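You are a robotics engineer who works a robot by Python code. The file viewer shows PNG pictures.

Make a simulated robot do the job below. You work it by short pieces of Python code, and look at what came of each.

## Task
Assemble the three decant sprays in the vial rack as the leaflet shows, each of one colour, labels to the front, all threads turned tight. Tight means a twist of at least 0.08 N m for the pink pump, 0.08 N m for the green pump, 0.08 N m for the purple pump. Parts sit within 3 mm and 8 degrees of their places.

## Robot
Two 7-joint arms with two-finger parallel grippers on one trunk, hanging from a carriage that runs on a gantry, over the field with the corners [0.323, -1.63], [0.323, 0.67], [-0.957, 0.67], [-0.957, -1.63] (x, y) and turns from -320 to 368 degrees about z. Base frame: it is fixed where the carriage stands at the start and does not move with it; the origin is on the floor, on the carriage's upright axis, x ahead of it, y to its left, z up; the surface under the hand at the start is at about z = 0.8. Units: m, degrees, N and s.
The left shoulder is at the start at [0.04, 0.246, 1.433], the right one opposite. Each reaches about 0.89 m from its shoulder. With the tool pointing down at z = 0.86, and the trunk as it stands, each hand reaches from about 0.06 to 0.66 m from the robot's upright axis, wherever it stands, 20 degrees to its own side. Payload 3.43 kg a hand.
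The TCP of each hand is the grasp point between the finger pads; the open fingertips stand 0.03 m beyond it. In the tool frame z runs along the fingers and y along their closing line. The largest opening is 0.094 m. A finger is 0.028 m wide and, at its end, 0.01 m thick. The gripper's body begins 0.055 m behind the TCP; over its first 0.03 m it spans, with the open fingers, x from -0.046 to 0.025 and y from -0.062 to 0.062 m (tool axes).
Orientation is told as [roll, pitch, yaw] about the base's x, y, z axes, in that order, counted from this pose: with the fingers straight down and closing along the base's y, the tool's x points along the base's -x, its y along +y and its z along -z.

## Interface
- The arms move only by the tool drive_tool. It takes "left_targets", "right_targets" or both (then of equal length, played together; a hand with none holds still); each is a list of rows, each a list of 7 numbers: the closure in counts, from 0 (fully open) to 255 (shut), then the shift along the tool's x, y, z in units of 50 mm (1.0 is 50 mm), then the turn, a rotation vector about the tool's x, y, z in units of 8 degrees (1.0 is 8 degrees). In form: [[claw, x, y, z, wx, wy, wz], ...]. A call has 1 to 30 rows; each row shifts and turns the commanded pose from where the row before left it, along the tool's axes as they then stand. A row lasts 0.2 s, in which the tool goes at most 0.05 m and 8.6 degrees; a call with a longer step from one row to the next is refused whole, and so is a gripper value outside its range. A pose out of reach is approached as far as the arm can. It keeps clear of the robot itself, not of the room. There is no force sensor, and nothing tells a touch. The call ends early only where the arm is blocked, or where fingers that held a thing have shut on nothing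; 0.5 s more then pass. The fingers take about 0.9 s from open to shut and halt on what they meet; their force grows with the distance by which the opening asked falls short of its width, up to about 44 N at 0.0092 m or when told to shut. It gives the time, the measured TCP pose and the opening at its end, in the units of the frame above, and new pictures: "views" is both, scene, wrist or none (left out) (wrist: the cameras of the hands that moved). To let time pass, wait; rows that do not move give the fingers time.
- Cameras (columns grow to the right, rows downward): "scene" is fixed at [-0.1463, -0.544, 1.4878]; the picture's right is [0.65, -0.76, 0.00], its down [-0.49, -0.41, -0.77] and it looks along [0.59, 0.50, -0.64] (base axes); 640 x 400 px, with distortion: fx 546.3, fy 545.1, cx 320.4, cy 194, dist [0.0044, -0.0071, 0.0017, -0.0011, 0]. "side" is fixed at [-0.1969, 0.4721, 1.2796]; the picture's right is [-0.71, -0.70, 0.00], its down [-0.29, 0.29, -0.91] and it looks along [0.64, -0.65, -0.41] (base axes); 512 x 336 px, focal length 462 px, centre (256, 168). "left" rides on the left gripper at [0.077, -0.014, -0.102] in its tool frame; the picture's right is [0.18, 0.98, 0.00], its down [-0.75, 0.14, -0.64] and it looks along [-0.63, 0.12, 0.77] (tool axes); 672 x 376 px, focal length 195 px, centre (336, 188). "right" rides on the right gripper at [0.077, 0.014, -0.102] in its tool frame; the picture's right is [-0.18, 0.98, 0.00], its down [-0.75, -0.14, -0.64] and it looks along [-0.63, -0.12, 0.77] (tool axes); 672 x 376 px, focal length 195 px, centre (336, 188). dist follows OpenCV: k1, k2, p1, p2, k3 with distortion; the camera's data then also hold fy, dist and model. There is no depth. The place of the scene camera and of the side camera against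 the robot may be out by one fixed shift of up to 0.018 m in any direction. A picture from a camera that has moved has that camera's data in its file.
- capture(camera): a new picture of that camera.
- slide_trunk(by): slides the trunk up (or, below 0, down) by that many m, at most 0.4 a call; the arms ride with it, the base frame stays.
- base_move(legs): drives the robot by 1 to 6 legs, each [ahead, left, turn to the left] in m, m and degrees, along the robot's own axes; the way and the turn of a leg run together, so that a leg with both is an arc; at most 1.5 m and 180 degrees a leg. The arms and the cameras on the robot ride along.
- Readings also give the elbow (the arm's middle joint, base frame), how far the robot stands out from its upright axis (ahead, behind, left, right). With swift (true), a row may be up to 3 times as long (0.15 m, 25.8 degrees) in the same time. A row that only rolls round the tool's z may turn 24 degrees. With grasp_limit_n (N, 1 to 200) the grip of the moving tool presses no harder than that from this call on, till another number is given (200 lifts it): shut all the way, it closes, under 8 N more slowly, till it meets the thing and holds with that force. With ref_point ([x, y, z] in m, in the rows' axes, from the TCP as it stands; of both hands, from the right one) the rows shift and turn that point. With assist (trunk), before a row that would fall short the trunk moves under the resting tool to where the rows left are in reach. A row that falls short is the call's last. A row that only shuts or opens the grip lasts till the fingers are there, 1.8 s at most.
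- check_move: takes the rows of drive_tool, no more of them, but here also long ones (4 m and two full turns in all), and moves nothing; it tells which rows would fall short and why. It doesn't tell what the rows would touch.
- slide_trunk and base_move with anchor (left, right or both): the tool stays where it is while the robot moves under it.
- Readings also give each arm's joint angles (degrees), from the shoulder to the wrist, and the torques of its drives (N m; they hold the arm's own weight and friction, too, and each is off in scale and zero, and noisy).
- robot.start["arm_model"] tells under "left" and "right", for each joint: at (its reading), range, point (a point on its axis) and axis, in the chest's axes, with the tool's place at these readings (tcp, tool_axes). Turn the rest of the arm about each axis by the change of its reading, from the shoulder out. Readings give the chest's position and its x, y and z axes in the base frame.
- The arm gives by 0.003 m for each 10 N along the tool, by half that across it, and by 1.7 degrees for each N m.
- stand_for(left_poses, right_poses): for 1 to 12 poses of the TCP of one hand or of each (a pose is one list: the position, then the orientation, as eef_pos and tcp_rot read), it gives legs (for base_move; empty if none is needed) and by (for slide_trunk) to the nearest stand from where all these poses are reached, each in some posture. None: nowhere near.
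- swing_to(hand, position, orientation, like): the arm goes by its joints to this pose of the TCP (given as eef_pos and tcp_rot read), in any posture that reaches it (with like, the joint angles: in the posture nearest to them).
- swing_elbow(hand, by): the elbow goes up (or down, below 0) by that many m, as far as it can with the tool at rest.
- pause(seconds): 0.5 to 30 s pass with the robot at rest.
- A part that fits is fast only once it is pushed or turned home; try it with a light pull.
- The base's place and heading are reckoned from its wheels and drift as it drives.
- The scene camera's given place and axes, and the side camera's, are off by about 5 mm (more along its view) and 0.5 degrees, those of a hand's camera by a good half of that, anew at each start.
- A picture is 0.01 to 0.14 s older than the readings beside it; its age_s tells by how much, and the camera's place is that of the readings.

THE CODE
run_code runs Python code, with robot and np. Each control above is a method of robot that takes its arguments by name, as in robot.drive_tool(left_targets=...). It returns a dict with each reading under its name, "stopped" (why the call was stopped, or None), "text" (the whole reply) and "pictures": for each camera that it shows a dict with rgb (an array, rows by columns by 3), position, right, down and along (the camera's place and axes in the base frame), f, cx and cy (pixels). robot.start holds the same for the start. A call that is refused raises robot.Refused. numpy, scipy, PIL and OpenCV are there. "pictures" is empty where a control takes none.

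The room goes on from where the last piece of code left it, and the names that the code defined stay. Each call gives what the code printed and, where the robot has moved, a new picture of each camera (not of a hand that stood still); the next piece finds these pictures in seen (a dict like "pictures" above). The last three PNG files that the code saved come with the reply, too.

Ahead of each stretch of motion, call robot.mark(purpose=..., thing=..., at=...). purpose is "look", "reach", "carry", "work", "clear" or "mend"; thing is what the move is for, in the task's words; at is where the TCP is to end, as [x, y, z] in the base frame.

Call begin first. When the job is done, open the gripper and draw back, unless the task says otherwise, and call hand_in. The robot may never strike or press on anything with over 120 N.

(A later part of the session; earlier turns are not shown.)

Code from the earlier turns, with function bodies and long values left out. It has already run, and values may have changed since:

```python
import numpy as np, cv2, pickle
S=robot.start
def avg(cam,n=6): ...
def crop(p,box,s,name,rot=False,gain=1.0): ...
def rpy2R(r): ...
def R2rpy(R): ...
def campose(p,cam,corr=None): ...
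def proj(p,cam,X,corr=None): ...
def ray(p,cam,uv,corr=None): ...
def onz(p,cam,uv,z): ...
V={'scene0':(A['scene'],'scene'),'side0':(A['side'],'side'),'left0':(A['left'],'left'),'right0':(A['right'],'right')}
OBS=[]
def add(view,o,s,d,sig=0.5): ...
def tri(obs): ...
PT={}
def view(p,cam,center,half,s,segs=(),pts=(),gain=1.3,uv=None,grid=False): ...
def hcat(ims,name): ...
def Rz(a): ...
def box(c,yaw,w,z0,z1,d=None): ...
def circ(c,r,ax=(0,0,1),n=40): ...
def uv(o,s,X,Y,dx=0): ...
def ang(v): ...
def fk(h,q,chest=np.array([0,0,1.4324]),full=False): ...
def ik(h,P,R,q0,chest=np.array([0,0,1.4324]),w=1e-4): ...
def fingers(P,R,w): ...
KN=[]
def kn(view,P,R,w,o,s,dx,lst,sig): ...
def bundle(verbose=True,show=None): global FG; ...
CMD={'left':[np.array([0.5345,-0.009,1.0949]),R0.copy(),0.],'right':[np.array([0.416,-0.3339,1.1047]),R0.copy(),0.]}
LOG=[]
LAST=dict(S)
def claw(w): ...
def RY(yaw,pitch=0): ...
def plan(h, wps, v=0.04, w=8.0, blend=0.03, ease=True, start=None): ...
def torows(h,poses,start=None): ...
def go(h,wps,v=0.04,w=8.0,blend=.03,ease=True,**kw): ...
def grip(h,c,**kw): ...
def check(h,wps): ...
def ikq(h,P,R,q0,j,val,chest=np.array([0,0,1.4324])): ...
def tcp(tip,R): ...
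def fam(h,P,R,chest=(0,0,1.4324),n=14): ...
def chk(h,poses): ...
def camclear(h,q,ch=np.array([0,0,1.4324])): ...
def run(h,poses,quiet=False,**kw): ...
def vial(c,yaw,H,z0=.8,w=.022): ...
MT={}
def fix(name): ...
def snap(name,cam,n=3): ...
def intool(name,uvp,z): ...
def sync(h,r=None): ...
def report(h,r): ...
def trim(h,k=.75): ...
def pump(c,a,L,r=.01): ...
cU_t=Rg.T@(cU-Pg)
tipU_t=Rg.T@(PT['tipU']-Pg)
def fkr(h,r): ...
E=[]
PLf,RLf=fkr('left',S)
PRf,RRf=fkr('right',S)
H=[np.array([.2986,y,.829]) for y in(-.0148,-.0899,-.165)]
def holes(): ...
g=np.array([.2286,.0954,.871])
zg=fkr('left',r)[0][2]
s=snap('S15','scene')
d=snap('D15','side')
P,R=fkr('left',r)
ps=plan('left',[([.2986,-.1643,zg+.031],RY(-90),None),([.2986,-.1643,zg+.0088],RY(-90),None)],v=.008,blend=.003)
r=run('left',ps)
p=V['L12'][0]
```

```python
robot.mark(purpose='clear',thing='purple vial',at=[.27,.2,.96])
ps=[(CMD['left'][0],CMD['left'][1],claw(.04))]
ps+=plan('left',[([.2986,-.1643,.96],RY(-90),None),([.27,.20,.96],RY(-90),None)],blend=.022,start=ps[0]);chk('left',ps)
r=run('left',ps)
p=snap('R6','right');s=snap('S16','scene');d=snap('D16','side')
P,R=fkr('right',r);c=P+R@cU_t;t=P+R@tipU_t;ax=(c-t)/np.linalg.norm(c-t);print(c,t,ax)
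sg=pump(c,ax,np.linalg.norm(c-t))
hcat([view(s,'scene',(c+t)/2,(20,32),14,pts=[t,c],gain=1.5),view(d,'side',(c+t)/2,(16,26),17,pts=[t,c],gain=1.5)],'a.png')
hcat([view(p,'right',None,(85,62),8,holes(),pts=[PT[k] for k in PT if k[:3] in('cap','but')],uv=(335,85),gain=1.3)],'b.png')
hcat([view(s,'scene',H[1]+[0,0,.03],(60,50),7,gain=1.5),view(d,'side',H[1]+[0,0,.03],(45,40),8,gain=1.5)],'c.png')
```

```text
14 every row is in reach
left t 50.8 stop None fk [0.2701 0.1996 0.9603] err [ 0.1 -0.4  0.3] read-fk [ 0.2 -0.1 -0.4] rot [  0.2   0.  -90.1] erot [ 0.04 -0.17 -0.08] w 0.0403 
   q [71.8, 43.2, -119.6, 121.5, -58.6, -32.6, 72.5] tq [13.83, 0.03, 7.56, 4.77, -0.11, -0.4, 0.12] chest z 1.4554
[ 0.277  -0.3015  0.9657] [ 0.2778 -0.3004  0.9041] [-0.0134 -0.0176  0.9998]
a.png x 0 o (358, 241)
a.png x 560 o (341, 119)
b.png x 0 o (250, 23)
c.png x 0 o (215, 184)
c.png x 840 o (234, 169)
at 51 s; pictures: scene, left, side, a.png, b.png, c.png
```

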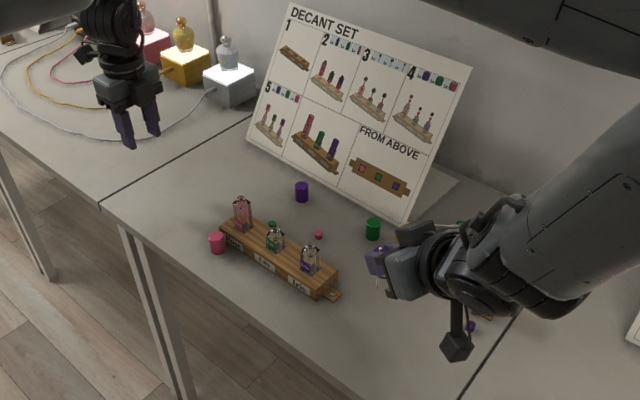

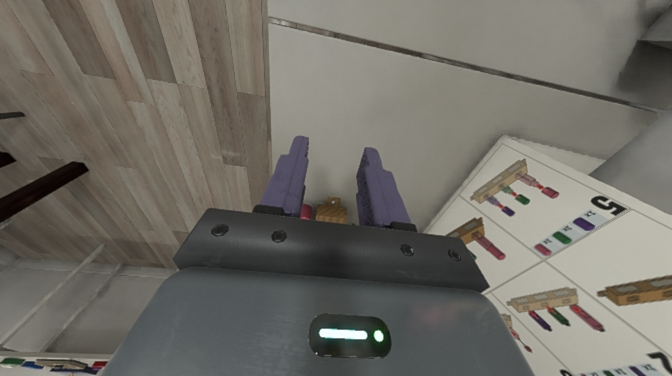

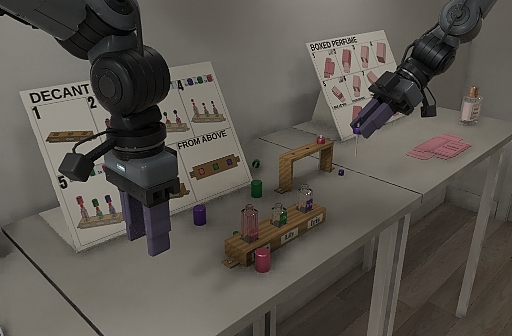

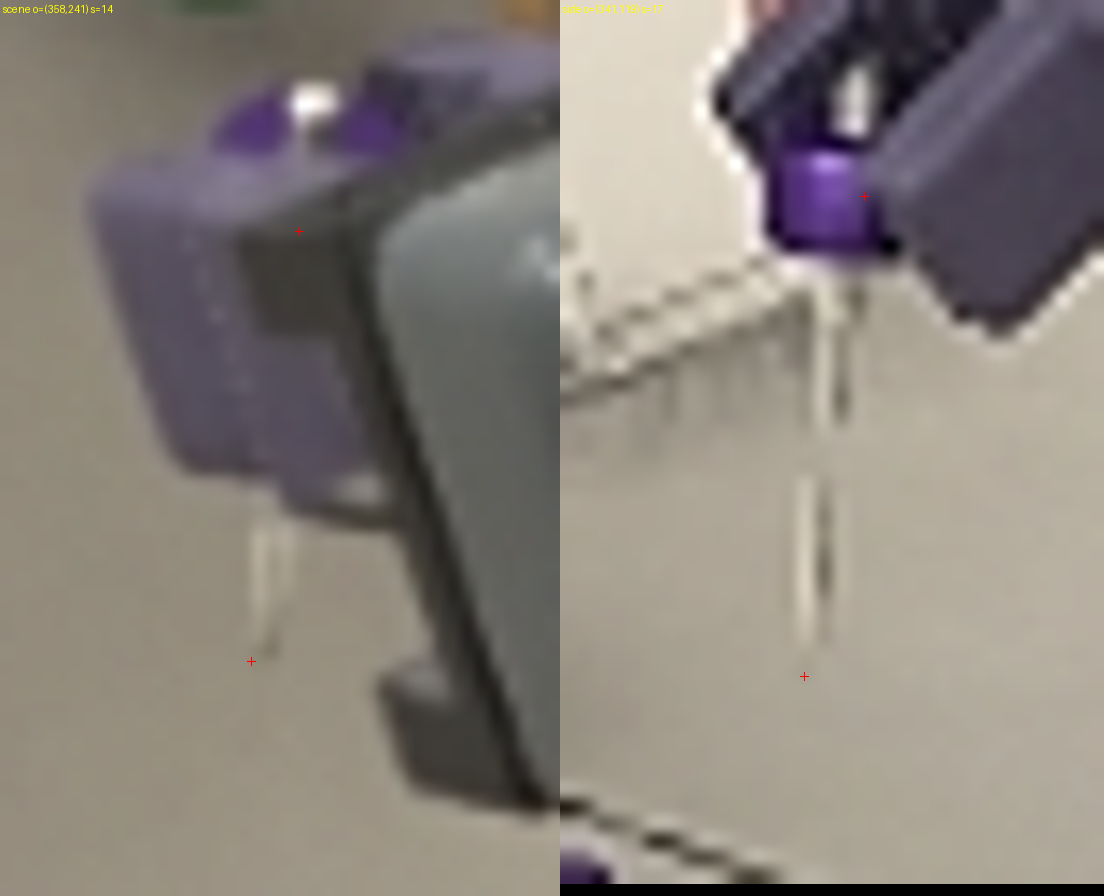

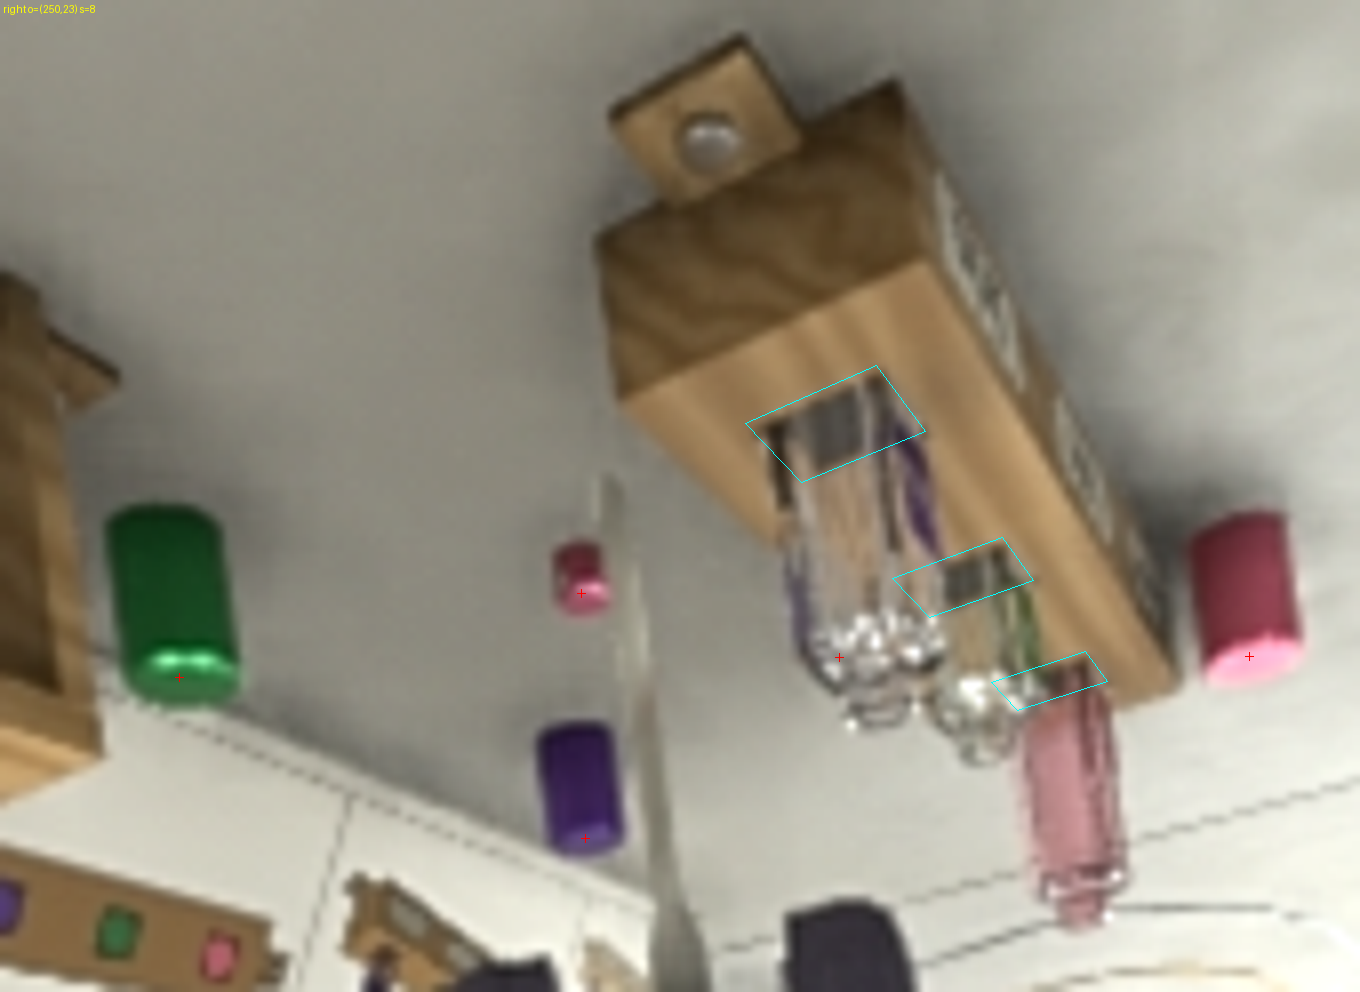

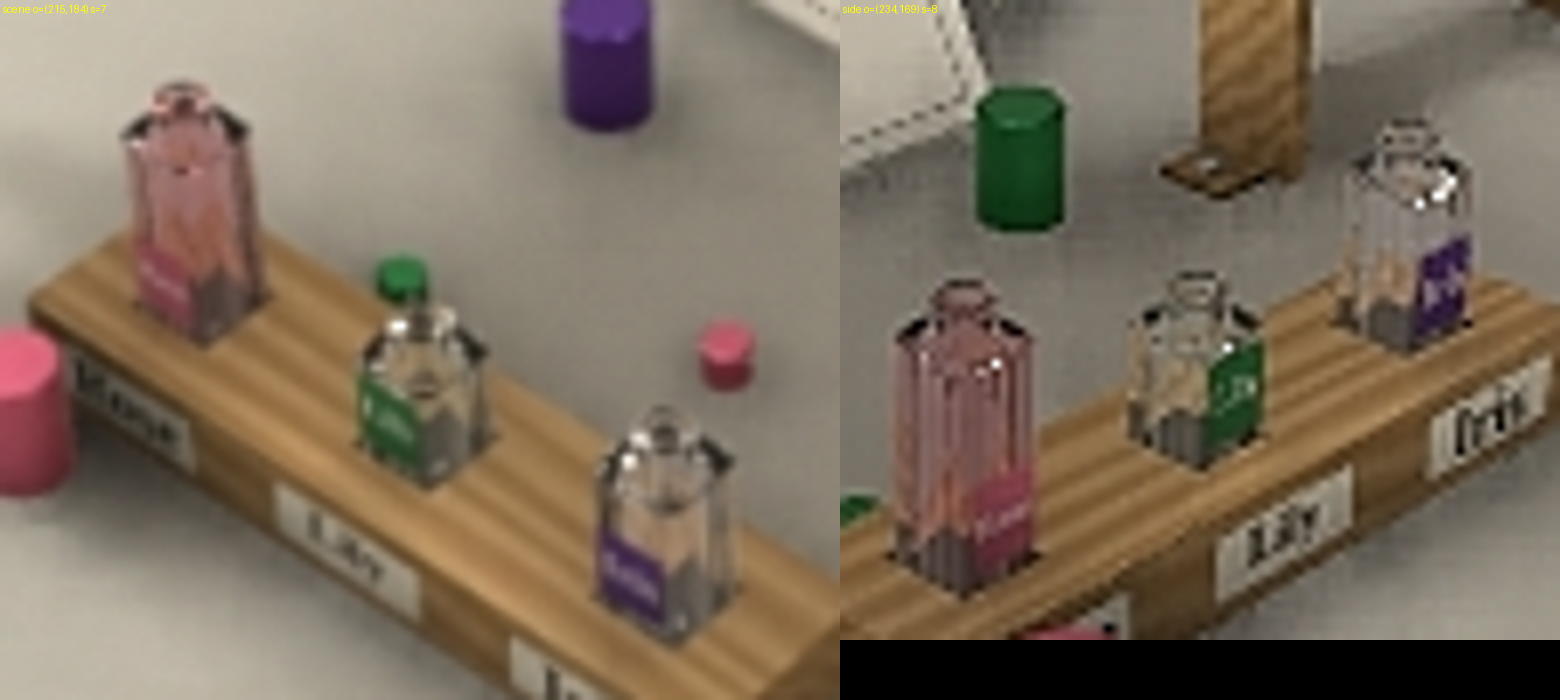

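```python
OBS[:]=[o for o in OBS if o[1]!='nP']
add('S16',(215,184),7,dict(nP=(181,96),nU=(660,421)));add('S16',(215,184),7,dict(nG=(421,305)),1.)
add('D16',(234-105,169),8,dict(nP=(964,291),nG=(1196,282),nU=(1410,130)))
add('R6',(250,23),8,dict(nU=(881,712),nG=(990,752),nP=(1080,917),capG=(180,680),capU=(586,842),capP=(1253,659),butP=(585,599),rBR=(617,402),rFR=(925,260),h3BR=(752,427),h3FR=(880,368)))
add('L13',(325-60,0),12,dict(nG=(1170,522)),1.);add('L9',(320,0),5,dict(nP=(263,228)),1.)
add('L12',(320,0),5,dict(butP=(583,417),capG=(723,845),lBR=(744,921),tipG=(797,1048)),.4);add('L12',(306,105),12,dict(h3FL=(204,140),h3BL=(527,202)),.3)
add('S16',(358,241),14,dict(htU=(262,657),hsU=(313,100)));add('D16',(341-560/17,119),17,dict(htU=(812,660),hsU=(858,68)));add('R6',(295,79),9,dict(htU=(280,28),hsU=(401,897)))
bundle(show=['n','ht','hs'])
ax=PT['hsU']-PT['htU'];print(np.linalg.norm(ax),ax/np.linalg.norm(ax))
P,R=fkr('right',LAST);tip_t=R.T@(PT['htU']-P);ax_t=R.T@ax/np.linalg.norm(ax);print(tip_t,ax_t,np.degrees(np.arctan2(-ax_t[0],-ax_t[2])),tipU_t)
```

```text
scene0 rms 0.23  []
side0 rms 0.23  [('tipU', [1.0, -0.2])]
right0 rms 0.33 [-0.7 -0.2 -0.1] [('capG', [1.4, 0.2])]
left0 rms 0.27 [-0.1  0.2 -0. ] []
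L1 rms 0.41 [-0.3  0.2 -0.1] [('vU', [-0.3, 1.0])]
L4 rms 0.17 [ 0.3 -0.3  0.6] []
R1 rms 0.14 [0.7 0.4 0.5] []
L8 rms 0.18 [ 0.2  0.2 -0.3] []
L9 rms 0.33 [-0.1  0.  -0.2] []
R2 rms 0.14 [ 0.4 -0.2  0. ] []
S16 rms 0.69  [('nG', [-0.3, 2.0])]
D16 rms 0.25  []
R6 rms 0.34 [ 0.2 -0.1  0.2] []
L13 rms 0.39 [0.3 0.2 0. ] []
L12 rms 0.15 [-0.2 -0.2 -0. ] []
fingers [[-1.5, 0.2], [0.4, -0.1], [0.2, -0.6], [-0.3, 0.2], [0.3, -0.3], [0.2, 0.3], [-0.1, 0.2], [-0.1, -0.6], [0.3, -0.3], [0.7, -0.2], [-0.2, -0.6], [-1.0, -0.3], [-0.8, 0.5], [-0.2, -0.1], [0.0, -0.7], [0.4, 0.2]] [0.0136 0.0007 0.03  ]
scene [9.7943 9.3829 5.159 ] [-0.431   0.3306  0.2647]
side [0.8848 8.492  4.7096] [ 0.3361 -0.1304 -0.3972]
left [ 1.2875 -1.0406  0.1094] [ 0.1897 -0.1072  0.2731]
right [-0.8955  0.3799  0.403 ] [-0.0753  0.0906  0.2802]
hsU [ 0.279  -0.3005  0.9802]
htU [ 0.2781 -0.3018  0.9047]
nG [ 0.2987 -0.0897  0.8685]
nP [ 0.2986 -0.0148  0.8939]
nU [ 0.2986 -0.1634  0.8817]
0.07547822207742458 [0.0115 0.0165 0.9998]
[0.0442 0.0001 0.0662] [-0.7753 -0.0107 -0.6315] 50.83553540196359 [0.0439 0.0009 0.0675]
at 51 s; pictures: none, as the robot has not moved
```

```python
sync('right')
tip_t=np.array([.0441,.0002,.0666]);nU=np.array([.2984,-.1638,.8817])
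RI=RY(69,-50.2)
def at(pt,R,off): return np.array(pt,float)-R@off
robot.mark(purpose='carry',thing='purple pump',at=at(nU-[0,0,.055],RI,tip_t).tolist())
r=go('right',[(at(nU+[0,0,.022],RI,tip_t),RI,None),(at(nU+[0,0,.005],RI,tip_t),RI,None)],v=.03,blend=.015)
def lookins(tag,n,tip_t):
    p=snap('R'+tag,'right');s=snap('S'+tag,'scene');d=snap('D'+tag,'side')
    P,R=fkr('right',LAST);t=P+R@tip_t;print('tip',t,'neck',n)
    sg=[circ(n,.007)]
    hcat([view(p,'right',n,(18,24),16,sg,pts=[t,n],gain=1.4),view(s,'scene',n,(12,18),21,sg,pts=[t,n],gain=1.5),view(d,'side',n,(12,18),21,sg,pts=[t,n],gain=1.5)],'a.png')
    hcat([view(p,'right',n,(18,24),16,gain=1.4),view(s,'scene',n,(12,18),21,gain=1.5),view(d,'side',n,(12,18),21,gain=1.5)],'b.png')
    return p,s,d
p,s,d=lookins('20',nU,tip_t)
```

```text
right t 52.8 stop None fk [ 0.29   -0.1861  0.9639] err [-0.4 -0.8  0.7] read-fk [-0.4 -0.8  0.5] rot [ -0.1 -50.4  68.9] erot [ 0.2  -0.13 -0.13] w 0.0199 
   q [53.4, 68.3, -120.5, 115.6, 7.0, 1.0, 39.7] tq [7.36, 5.58, 5.0, 5.98, 1.03, 0.68, 0.05] chest z 1.4554
tip [ 0.2982 -0.1644  0.8875] neck [ 0.2984 -0.1638  0.8817]
a.png x 0 o (307, 52)
a.png x 576 o (298, 227)
a.png x 1080 o (293, 167)
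b.png x 0 o (307, 52)
b.png x 576 o (298, 227)
b.png x 1080 o (293, 167)
at 53 s; pictures: scene, right, side, a.png, b.png
```

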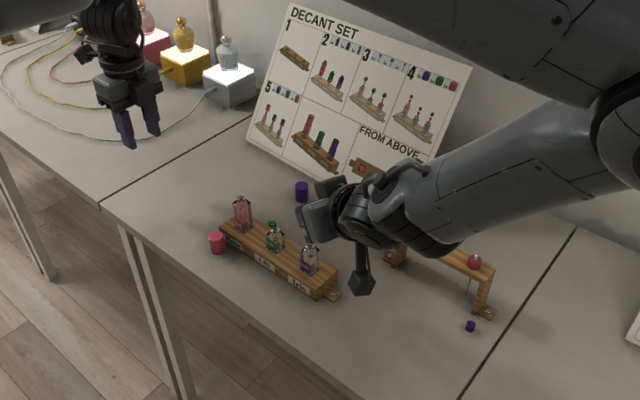

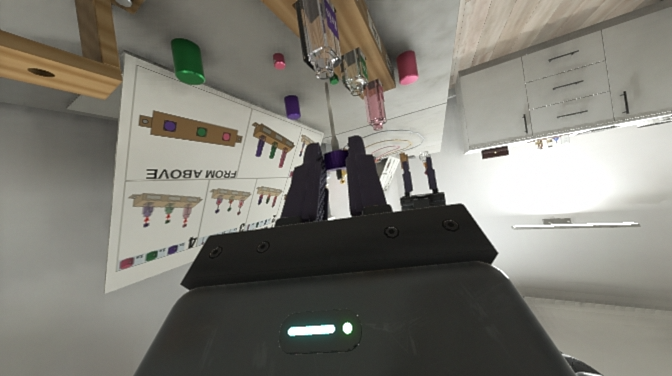

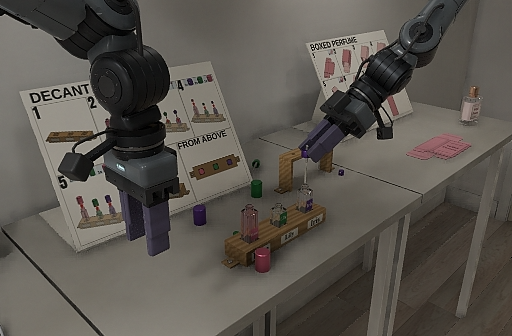

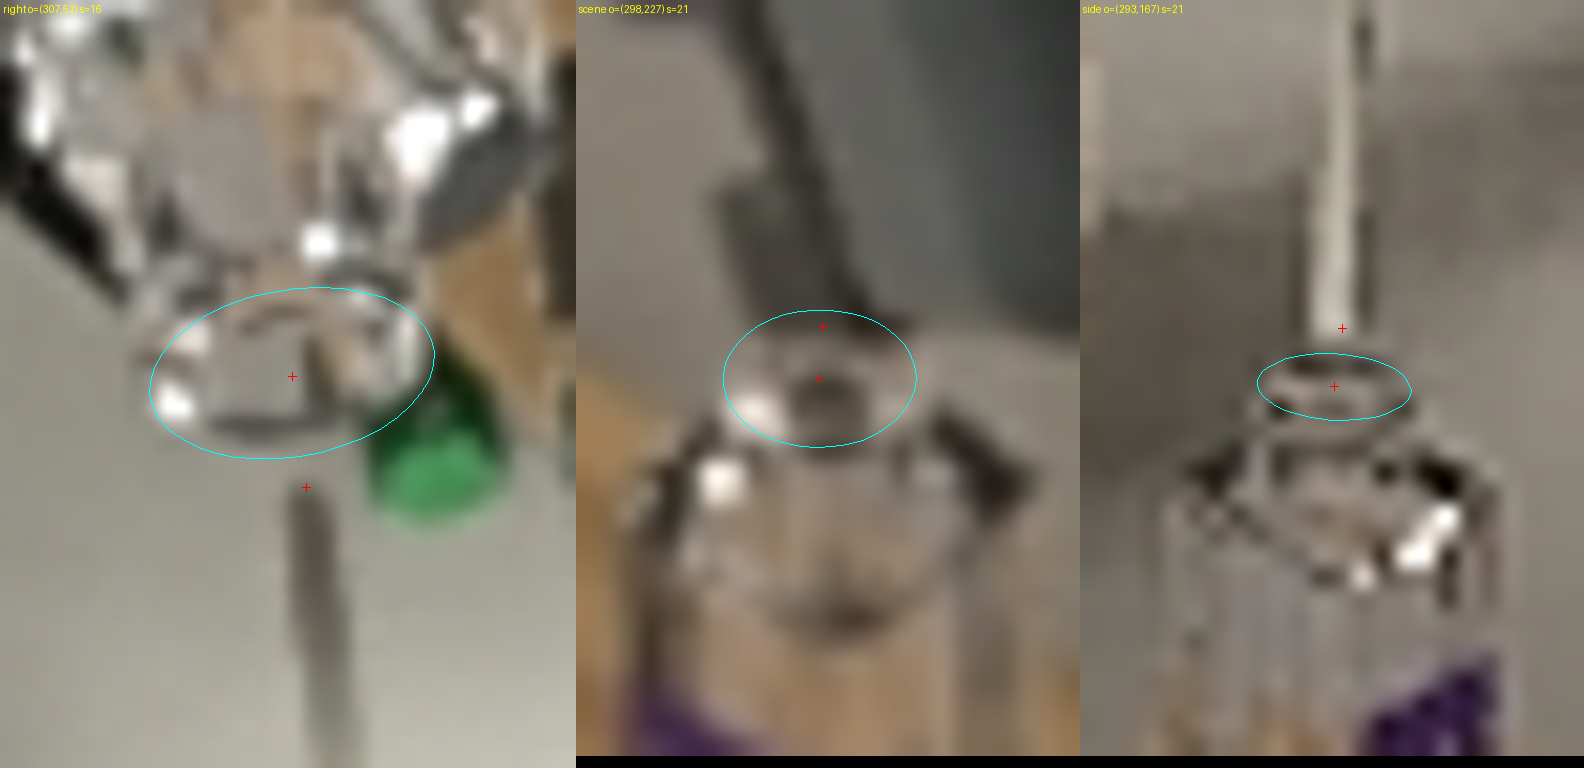

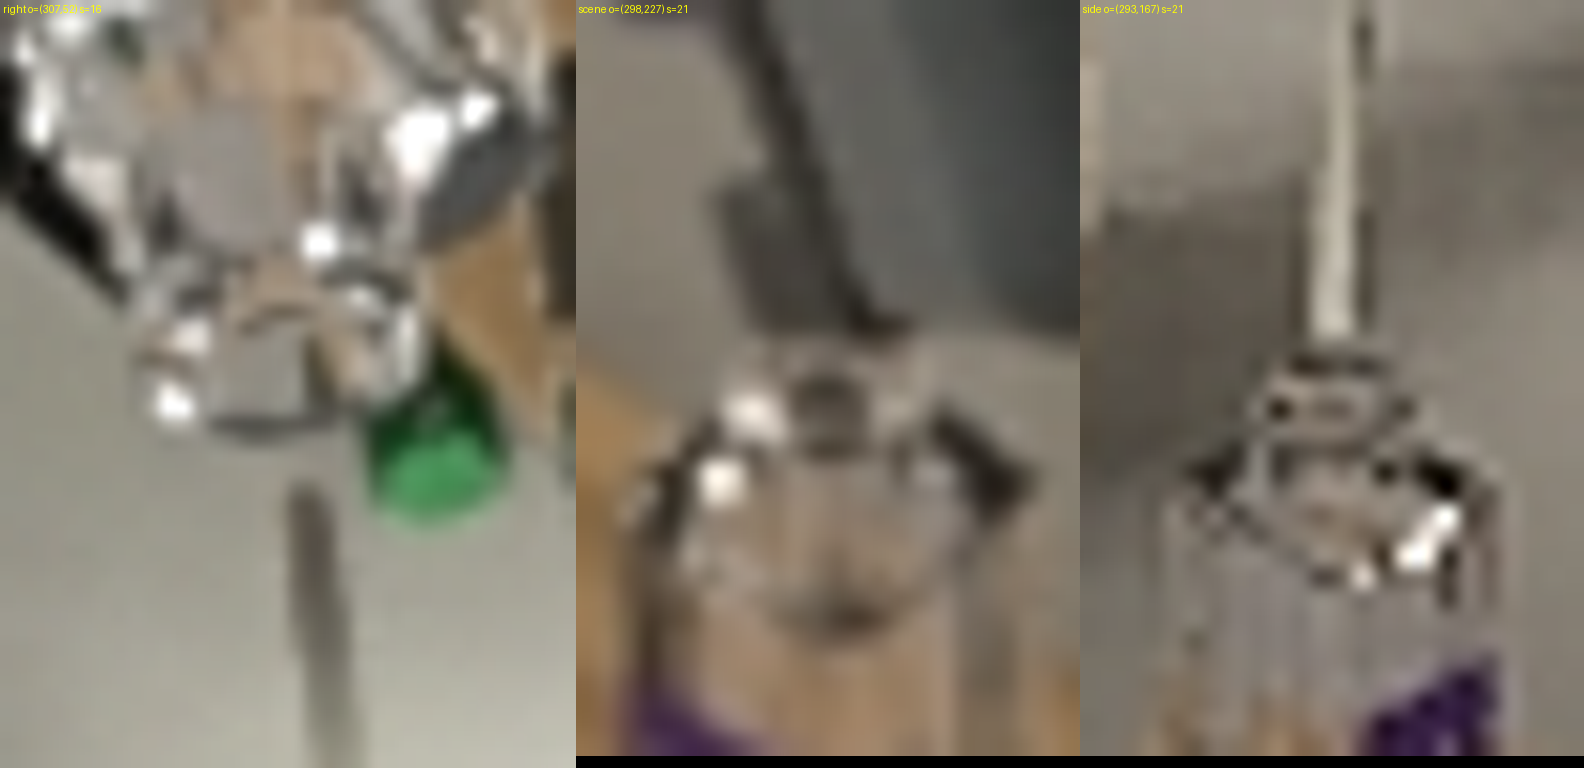

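```python
trim('right')
nU=np.array([.2986,-.1639,.8812])
r=go('right',[(at(nU+[0,0,-.006],RI,tip_t),RI,None),(at(nU+[-.0002,-.0004,-.054],RI,tip_t),RI,None)],v=.009,blend=.003)
p=snap('R21','right');s=snap('S21','scene');d=snap('D21','side')
hcat([view(p,'right',nU,(35,40),11,gain=1.4),view(d,'side',nU,(16,22),20,gain=1.5)],'b.png')
```

```text
right t 54.6 stop None fk [ 0.2905 -0.1854  0.9046] err [0.1 0.4 0.9] read-fk [-0.8  0.   0.4] rot [  0.2 -50.2  68.8] erot [ 0.    0.14 -0.02] w 0.0199 
   q [48.6, 60.2, -122.0, 104.3, 13.0, 4.1, 40.6] tq [7.66, 6.08, 4.91, 5.59, 1.2, 0.61, -0.01] chest z 1.4549
b.png x 0 o (301, 110)
b.png x 770 o (289, 164)
at 55 s; pictures: scene, right, side, b.png
```

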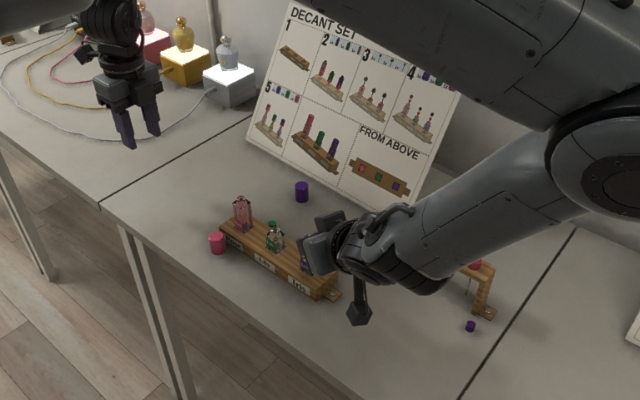

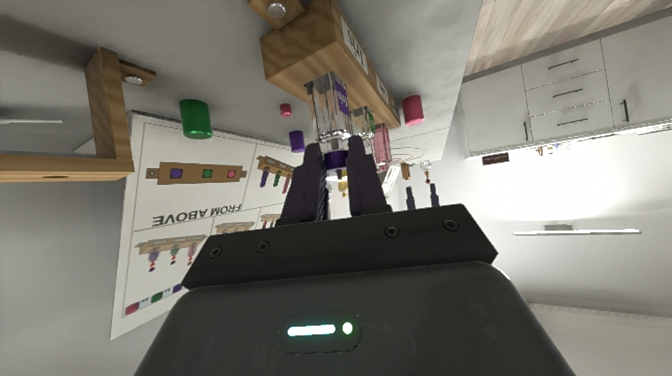

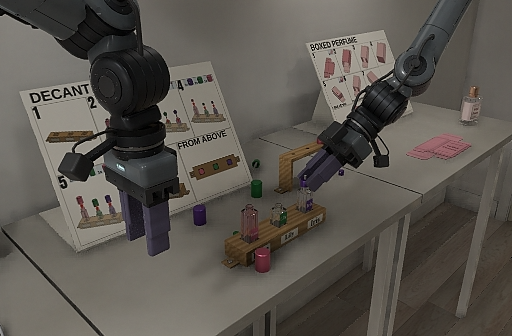

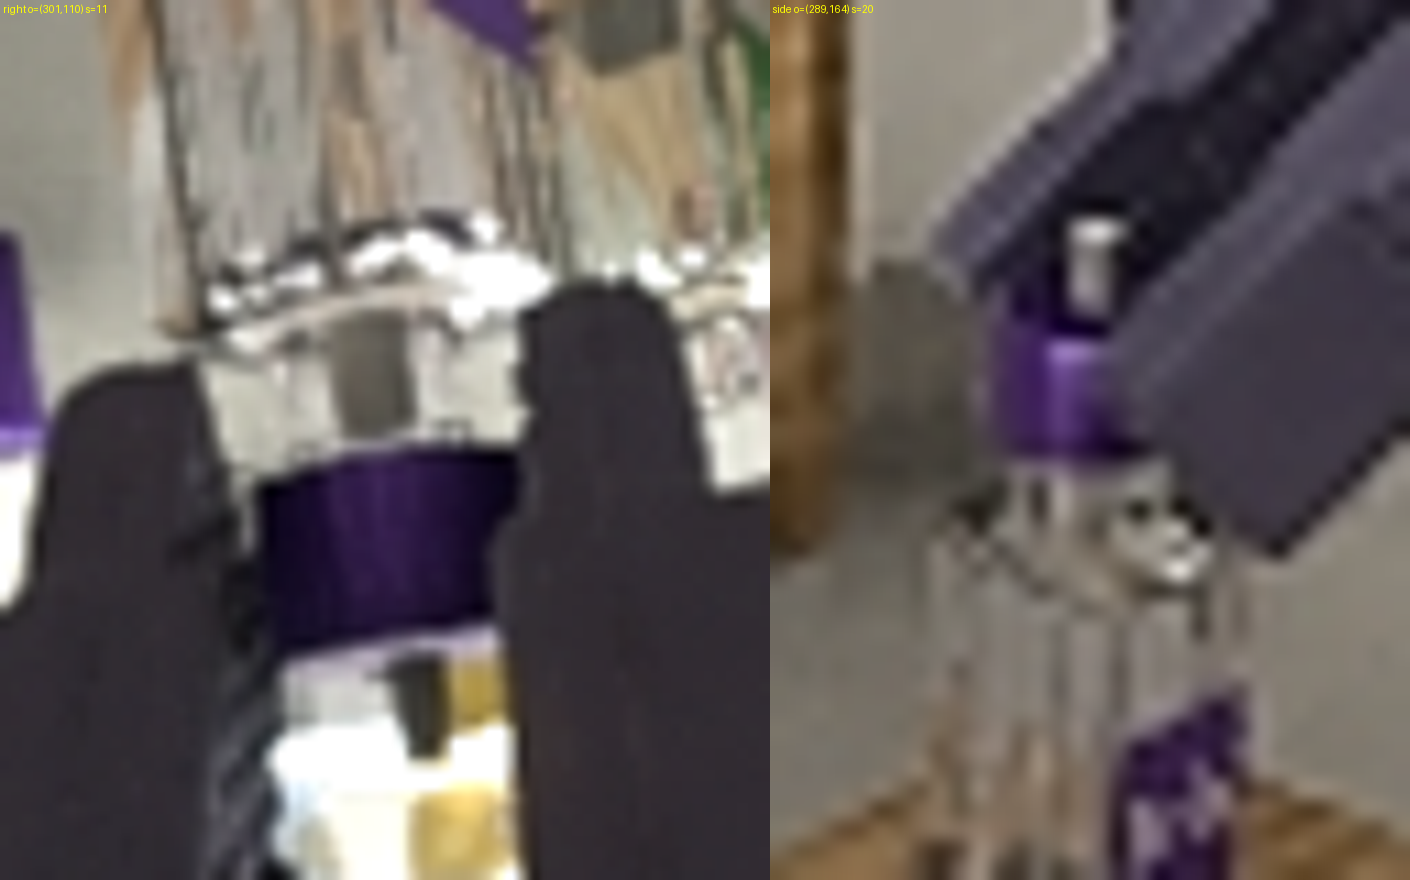

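```python
q=CMD['right'][0]-[0,0,.0025]
r=run('right',[(q,RI,255),(q,RI,claw(.034))])
p=snap('R22','right');s=snap('S22','scene');d=snap('D22','side')
hcat([view(p,'right',nU,(35,40),11,gain=1.4),view(d,'side',nU,(16,22),20,gain=1.5)],'b.png')
print(LAST['text'].split('\n')[13])
for Y in (250,280,310):
    check('right',[(tcp(nU+[0,0,.012],RY(100,-20)),RY(100,-20),None),(tcp(nU+[0,0,.012],RY(160)),RY(160),None),(tcp(nU,RY(Y)),RY(Y),None),(None,RY(Y-120),None),(None,RY(Y-240),None),(None,RY(20),None),(None,RY(0),None)])
```

```text
right t 55.5 stop None fk [ 0.2897 -0.186   0.9022] err [-0.7 -0.2  1. ] read-fk [ 0.3  0.1 -0.5] rot [  0.2 -50.1  68.8] erot [-0.06  0.19 -0.06] w 0.0338 
   q [48.3, 60.0, -122.0, 103.9, 13.2, 4.2, 40.6] tq [7.6, 5.54, 4.71, 4.87, 1.02, 0.66, 0.05] chest z 1.4548
b.png x 0 o (301, 114)
b.png x 770 o (289, 164)
right joints allow a turn about the tool's z of: [140.0, -220.0]
every row is in reach
every row is in reach
every row is in reach
at 56 s; pictures: scene, right, side, b.png
```

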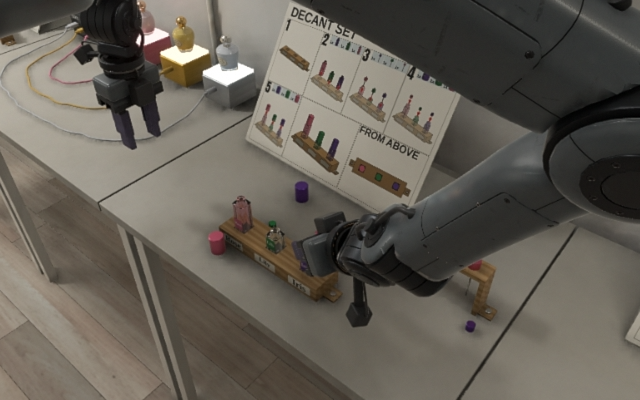

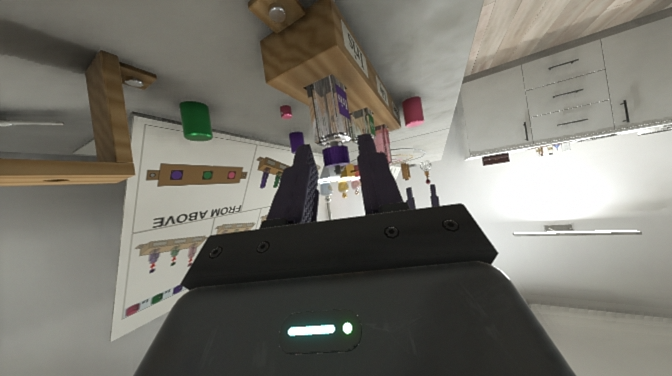

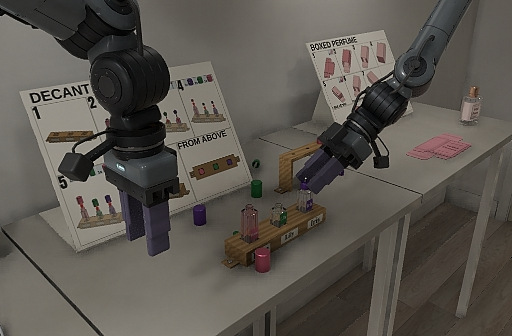

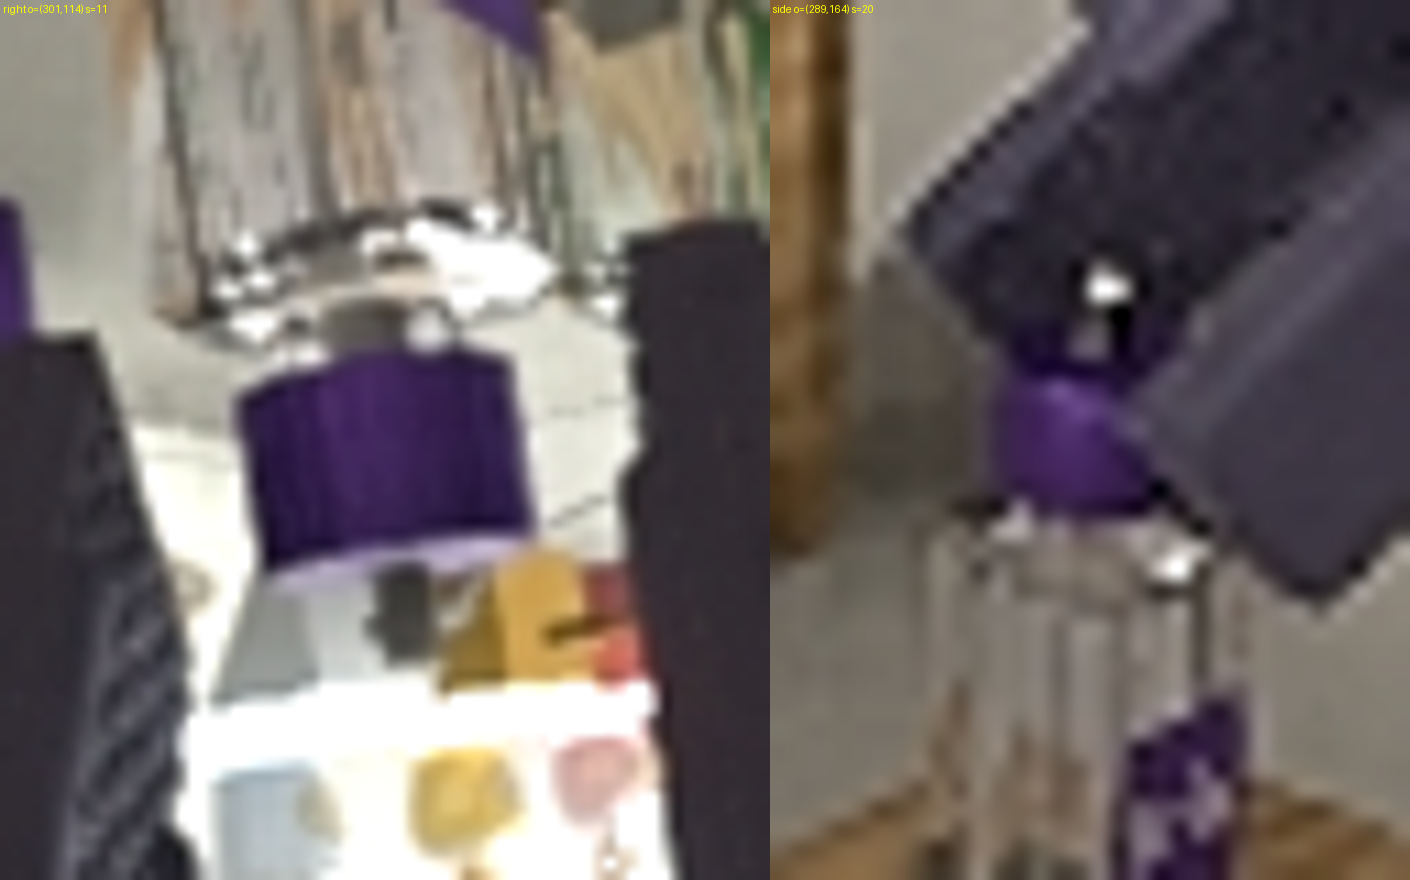

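```python
st=tri([('R22',uv((301,114),11,403,660)),('D22',uv((289,164),20,1107,287,770))]);cc=tri([('R22',uv((301,114),11,384,465)),('D22',uv((289,164),20,1095,430,770))]);print(st,cc)
trim('right')
cx=np.array([.2984,-.1641,0.])
def roll(h,y0,y1,step=22.,start=None,dz=0.):
    p,R,c=start or CMD[h];d=y1-y0;n=max(1,int(np.ceil(abs(d)/step+.9)));wt=np.ones(n)
    if n>2: wt[0]=.6;wt[-1]=.5
    return [(p.copy(),Rz(a)@R,c) for a in np.cumsum(wt)/wt.sum()*d]
robot.mark(purpose='reach',thing='purple pump',at=[.2984,-.1641,.9085])
ps=plan('right',[(tcp(cx+[0,0,.894],RY(75,-35)),RY(75,-35),None),(tcp(cx+[0,0,.8865],RY(100)),RY(100),None)],w=8.4)
ps+=roll('right',100,290,start=ps[-1])
ps+=plan('right',[(tcp(cx+[0,0,.8785],RY(300)),RY(300),claw(.03))],start=ps[-1],v=.005)
chk('right',ps)
r=run('right',ps)
def tq(h,n=1):
    return np.mean([robot.check_move(**{h+'_targets':[[CMD[h][2],0,0,0,0,0,0]]}).get(h+'_joint torques',[np.nan]*7) for i in range(n)],0)
print(tq('right'),tq('right'))
p=snap('R23','right');s=snap('S23','scene');d=snap('D23','side')
P,R=fkr('right',r)
sg=[circ([P[0],P[1],.89],.01),circ([P[0],P[1],.8975],.002)]
hcat([view(p,'right',nU,(30,30),14,sg,gain=1.5),view(d,'side',nU,(16,22),20,gain=1.5)],'b.png')
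```

```text
[ 0.2989 -0.1653  0.8967] [ 0.2985 -0.1639  0.8825]
22 every row is in reach
right t 60.7 stop None fk [ 0.2996 -0.1631  0.9084] err [ 1.2  1.  -0.1] read-fk [-0.5  0.4 -0.4] rot [  0.1   0.2 -59.7] erot [0.19 0.03 0.35] w 0.0294 
   q [73.6, 29.8, -128.4, 108.4, -48.1, -27.0, -137.2] tq [13.91, 0.54, 6.55, 4.31, 0.0, 0.23, 0.06] chest z 1.4546
[nan nan nan nan nan nan nan] [nan nan nan nan nan nan nan]
b.png x 0 o (305, 128)
b.png x 840 o (289, 164)
at 61 s; pictures: scene, right, side, b.png
```

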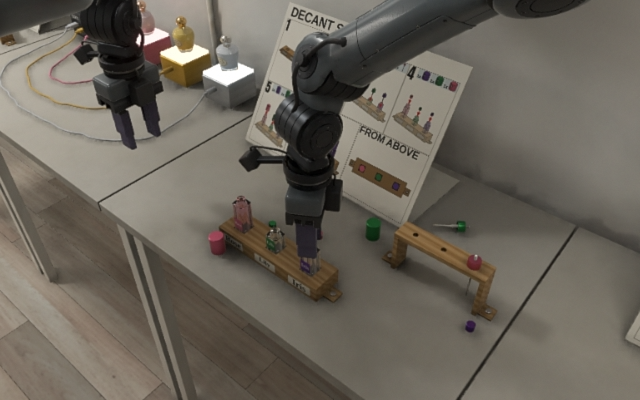

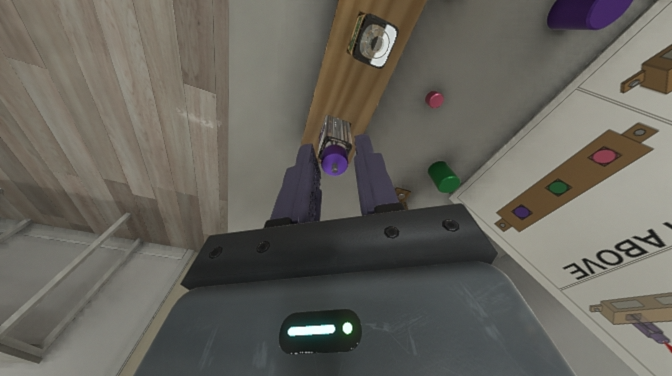

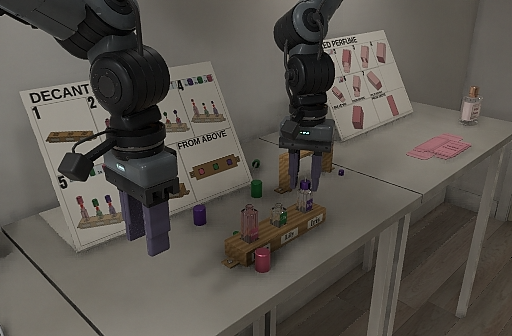

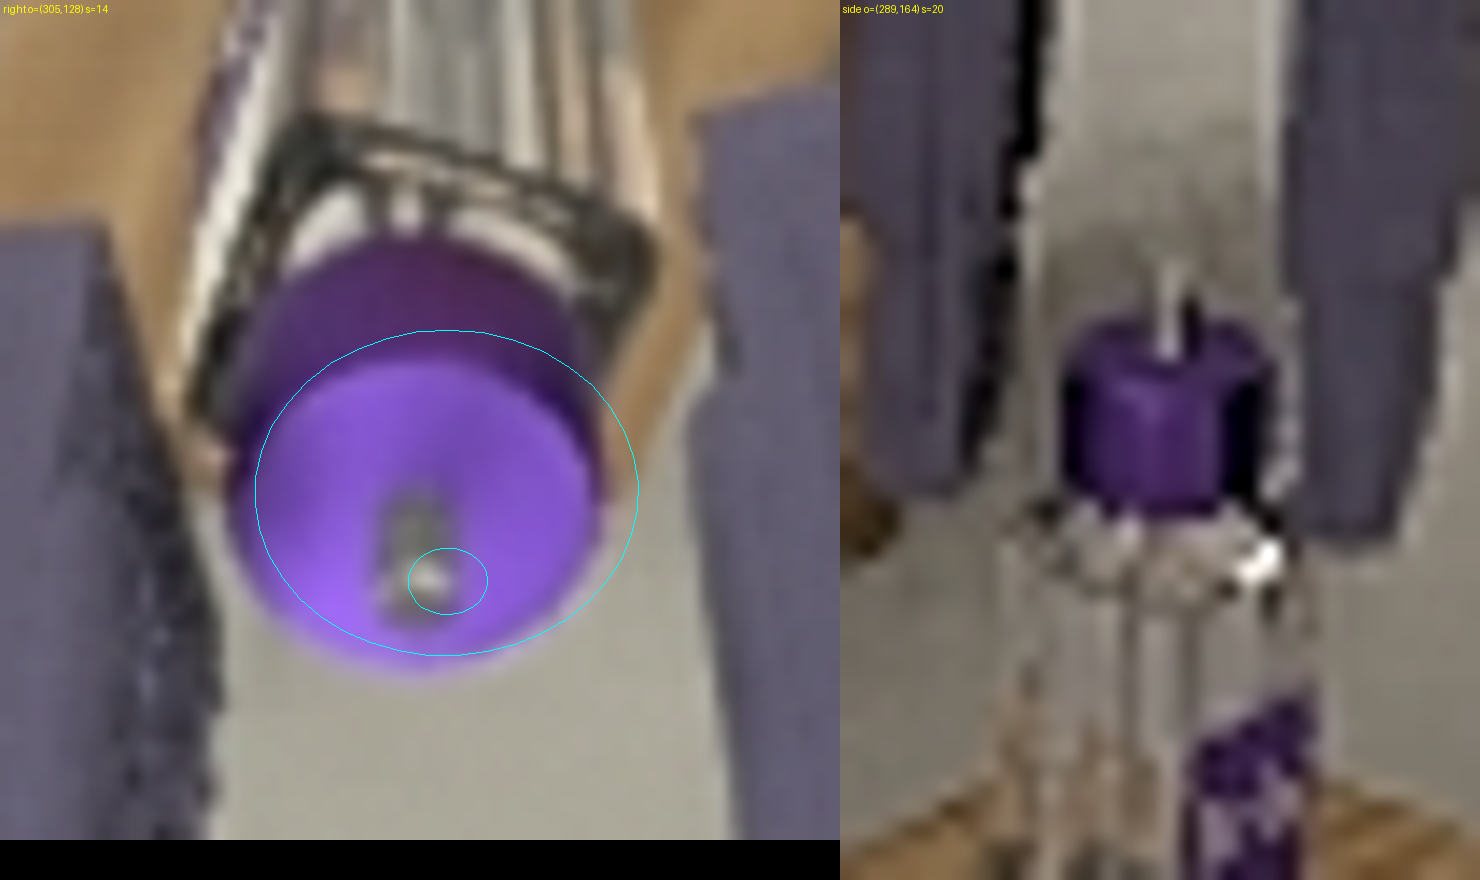

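```python
trim('right',.6)
robot.mark(purpose='work',thing='purple pump',at=[.2985,-.1642,.905])
g=np.array([.2985,-.1642,.9082])
r=run('right',[(g,RY(300),claw(.026)),(g,RY(300),255)],grasp_limit_n=9)
p0=snap('R24','right');d0=snap('D24','side')
ps=[(g-[0,0,.0012],RY(293),255)];ps+=roll('right',293,160,start=ps[-1])
r=run('right',ps)
p=snap('R25','right');s=snap('S25','scene');d=snap('D25','side')
hcat([view(p0,'right',None,(25,30),14,uv=(335,158),gain=1.5),view(p,'right',None,(25,30),14,uv=(335,158),gain=1.5)],'b.png')
hcat([view(d0,'side',nU,(16,22),20,gain=1.5),view(d,'side',nU,(16,22),20,gain=1.5)],'a.png')
```

```text
right t 62.0 stop None fk [ 0.2982 -0.164   0.9083] err [-0.3  0.2  0.1] read-fk [-0.2  0.3 -0. ] rot [  0.    0.2 -60.1] erot [ 0.18  0.05 -0.11] w 0.0195 
   q [73.5, 30.0, -128.4, 108.6, -48.1, -27.2, -136.8] tq [13.47, 0.41, 6.25, 3.87, 0.09, 0.13, 0.03] chest z 1.4546
right t 64.2 stop None fk [ 0.2983 -0.1652  0.9061] err [-0.2 -1.  -0.9] read-fk [ 0.1 -0.8 -0.2] rot [ -0.   -0.1 159.6] erot [ 0.07  0.12 -0.43] w 0.0193 
   q [53.9, 38.5, -101.6, 106.4, -62.7, -36.0, -7.7] tq [11.51, 1.32, 6.64, 5.17, 0.11, 0.28, -0.01] chest z 1.4549
b.png x 0 o (310, 128)
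b.png x 700 o (310, 128)
a.png x 0 o (289, 164)
a.png x 640 o (289, 164)
at 64 s; pictures: scene, right, side, b.png, a.png
```

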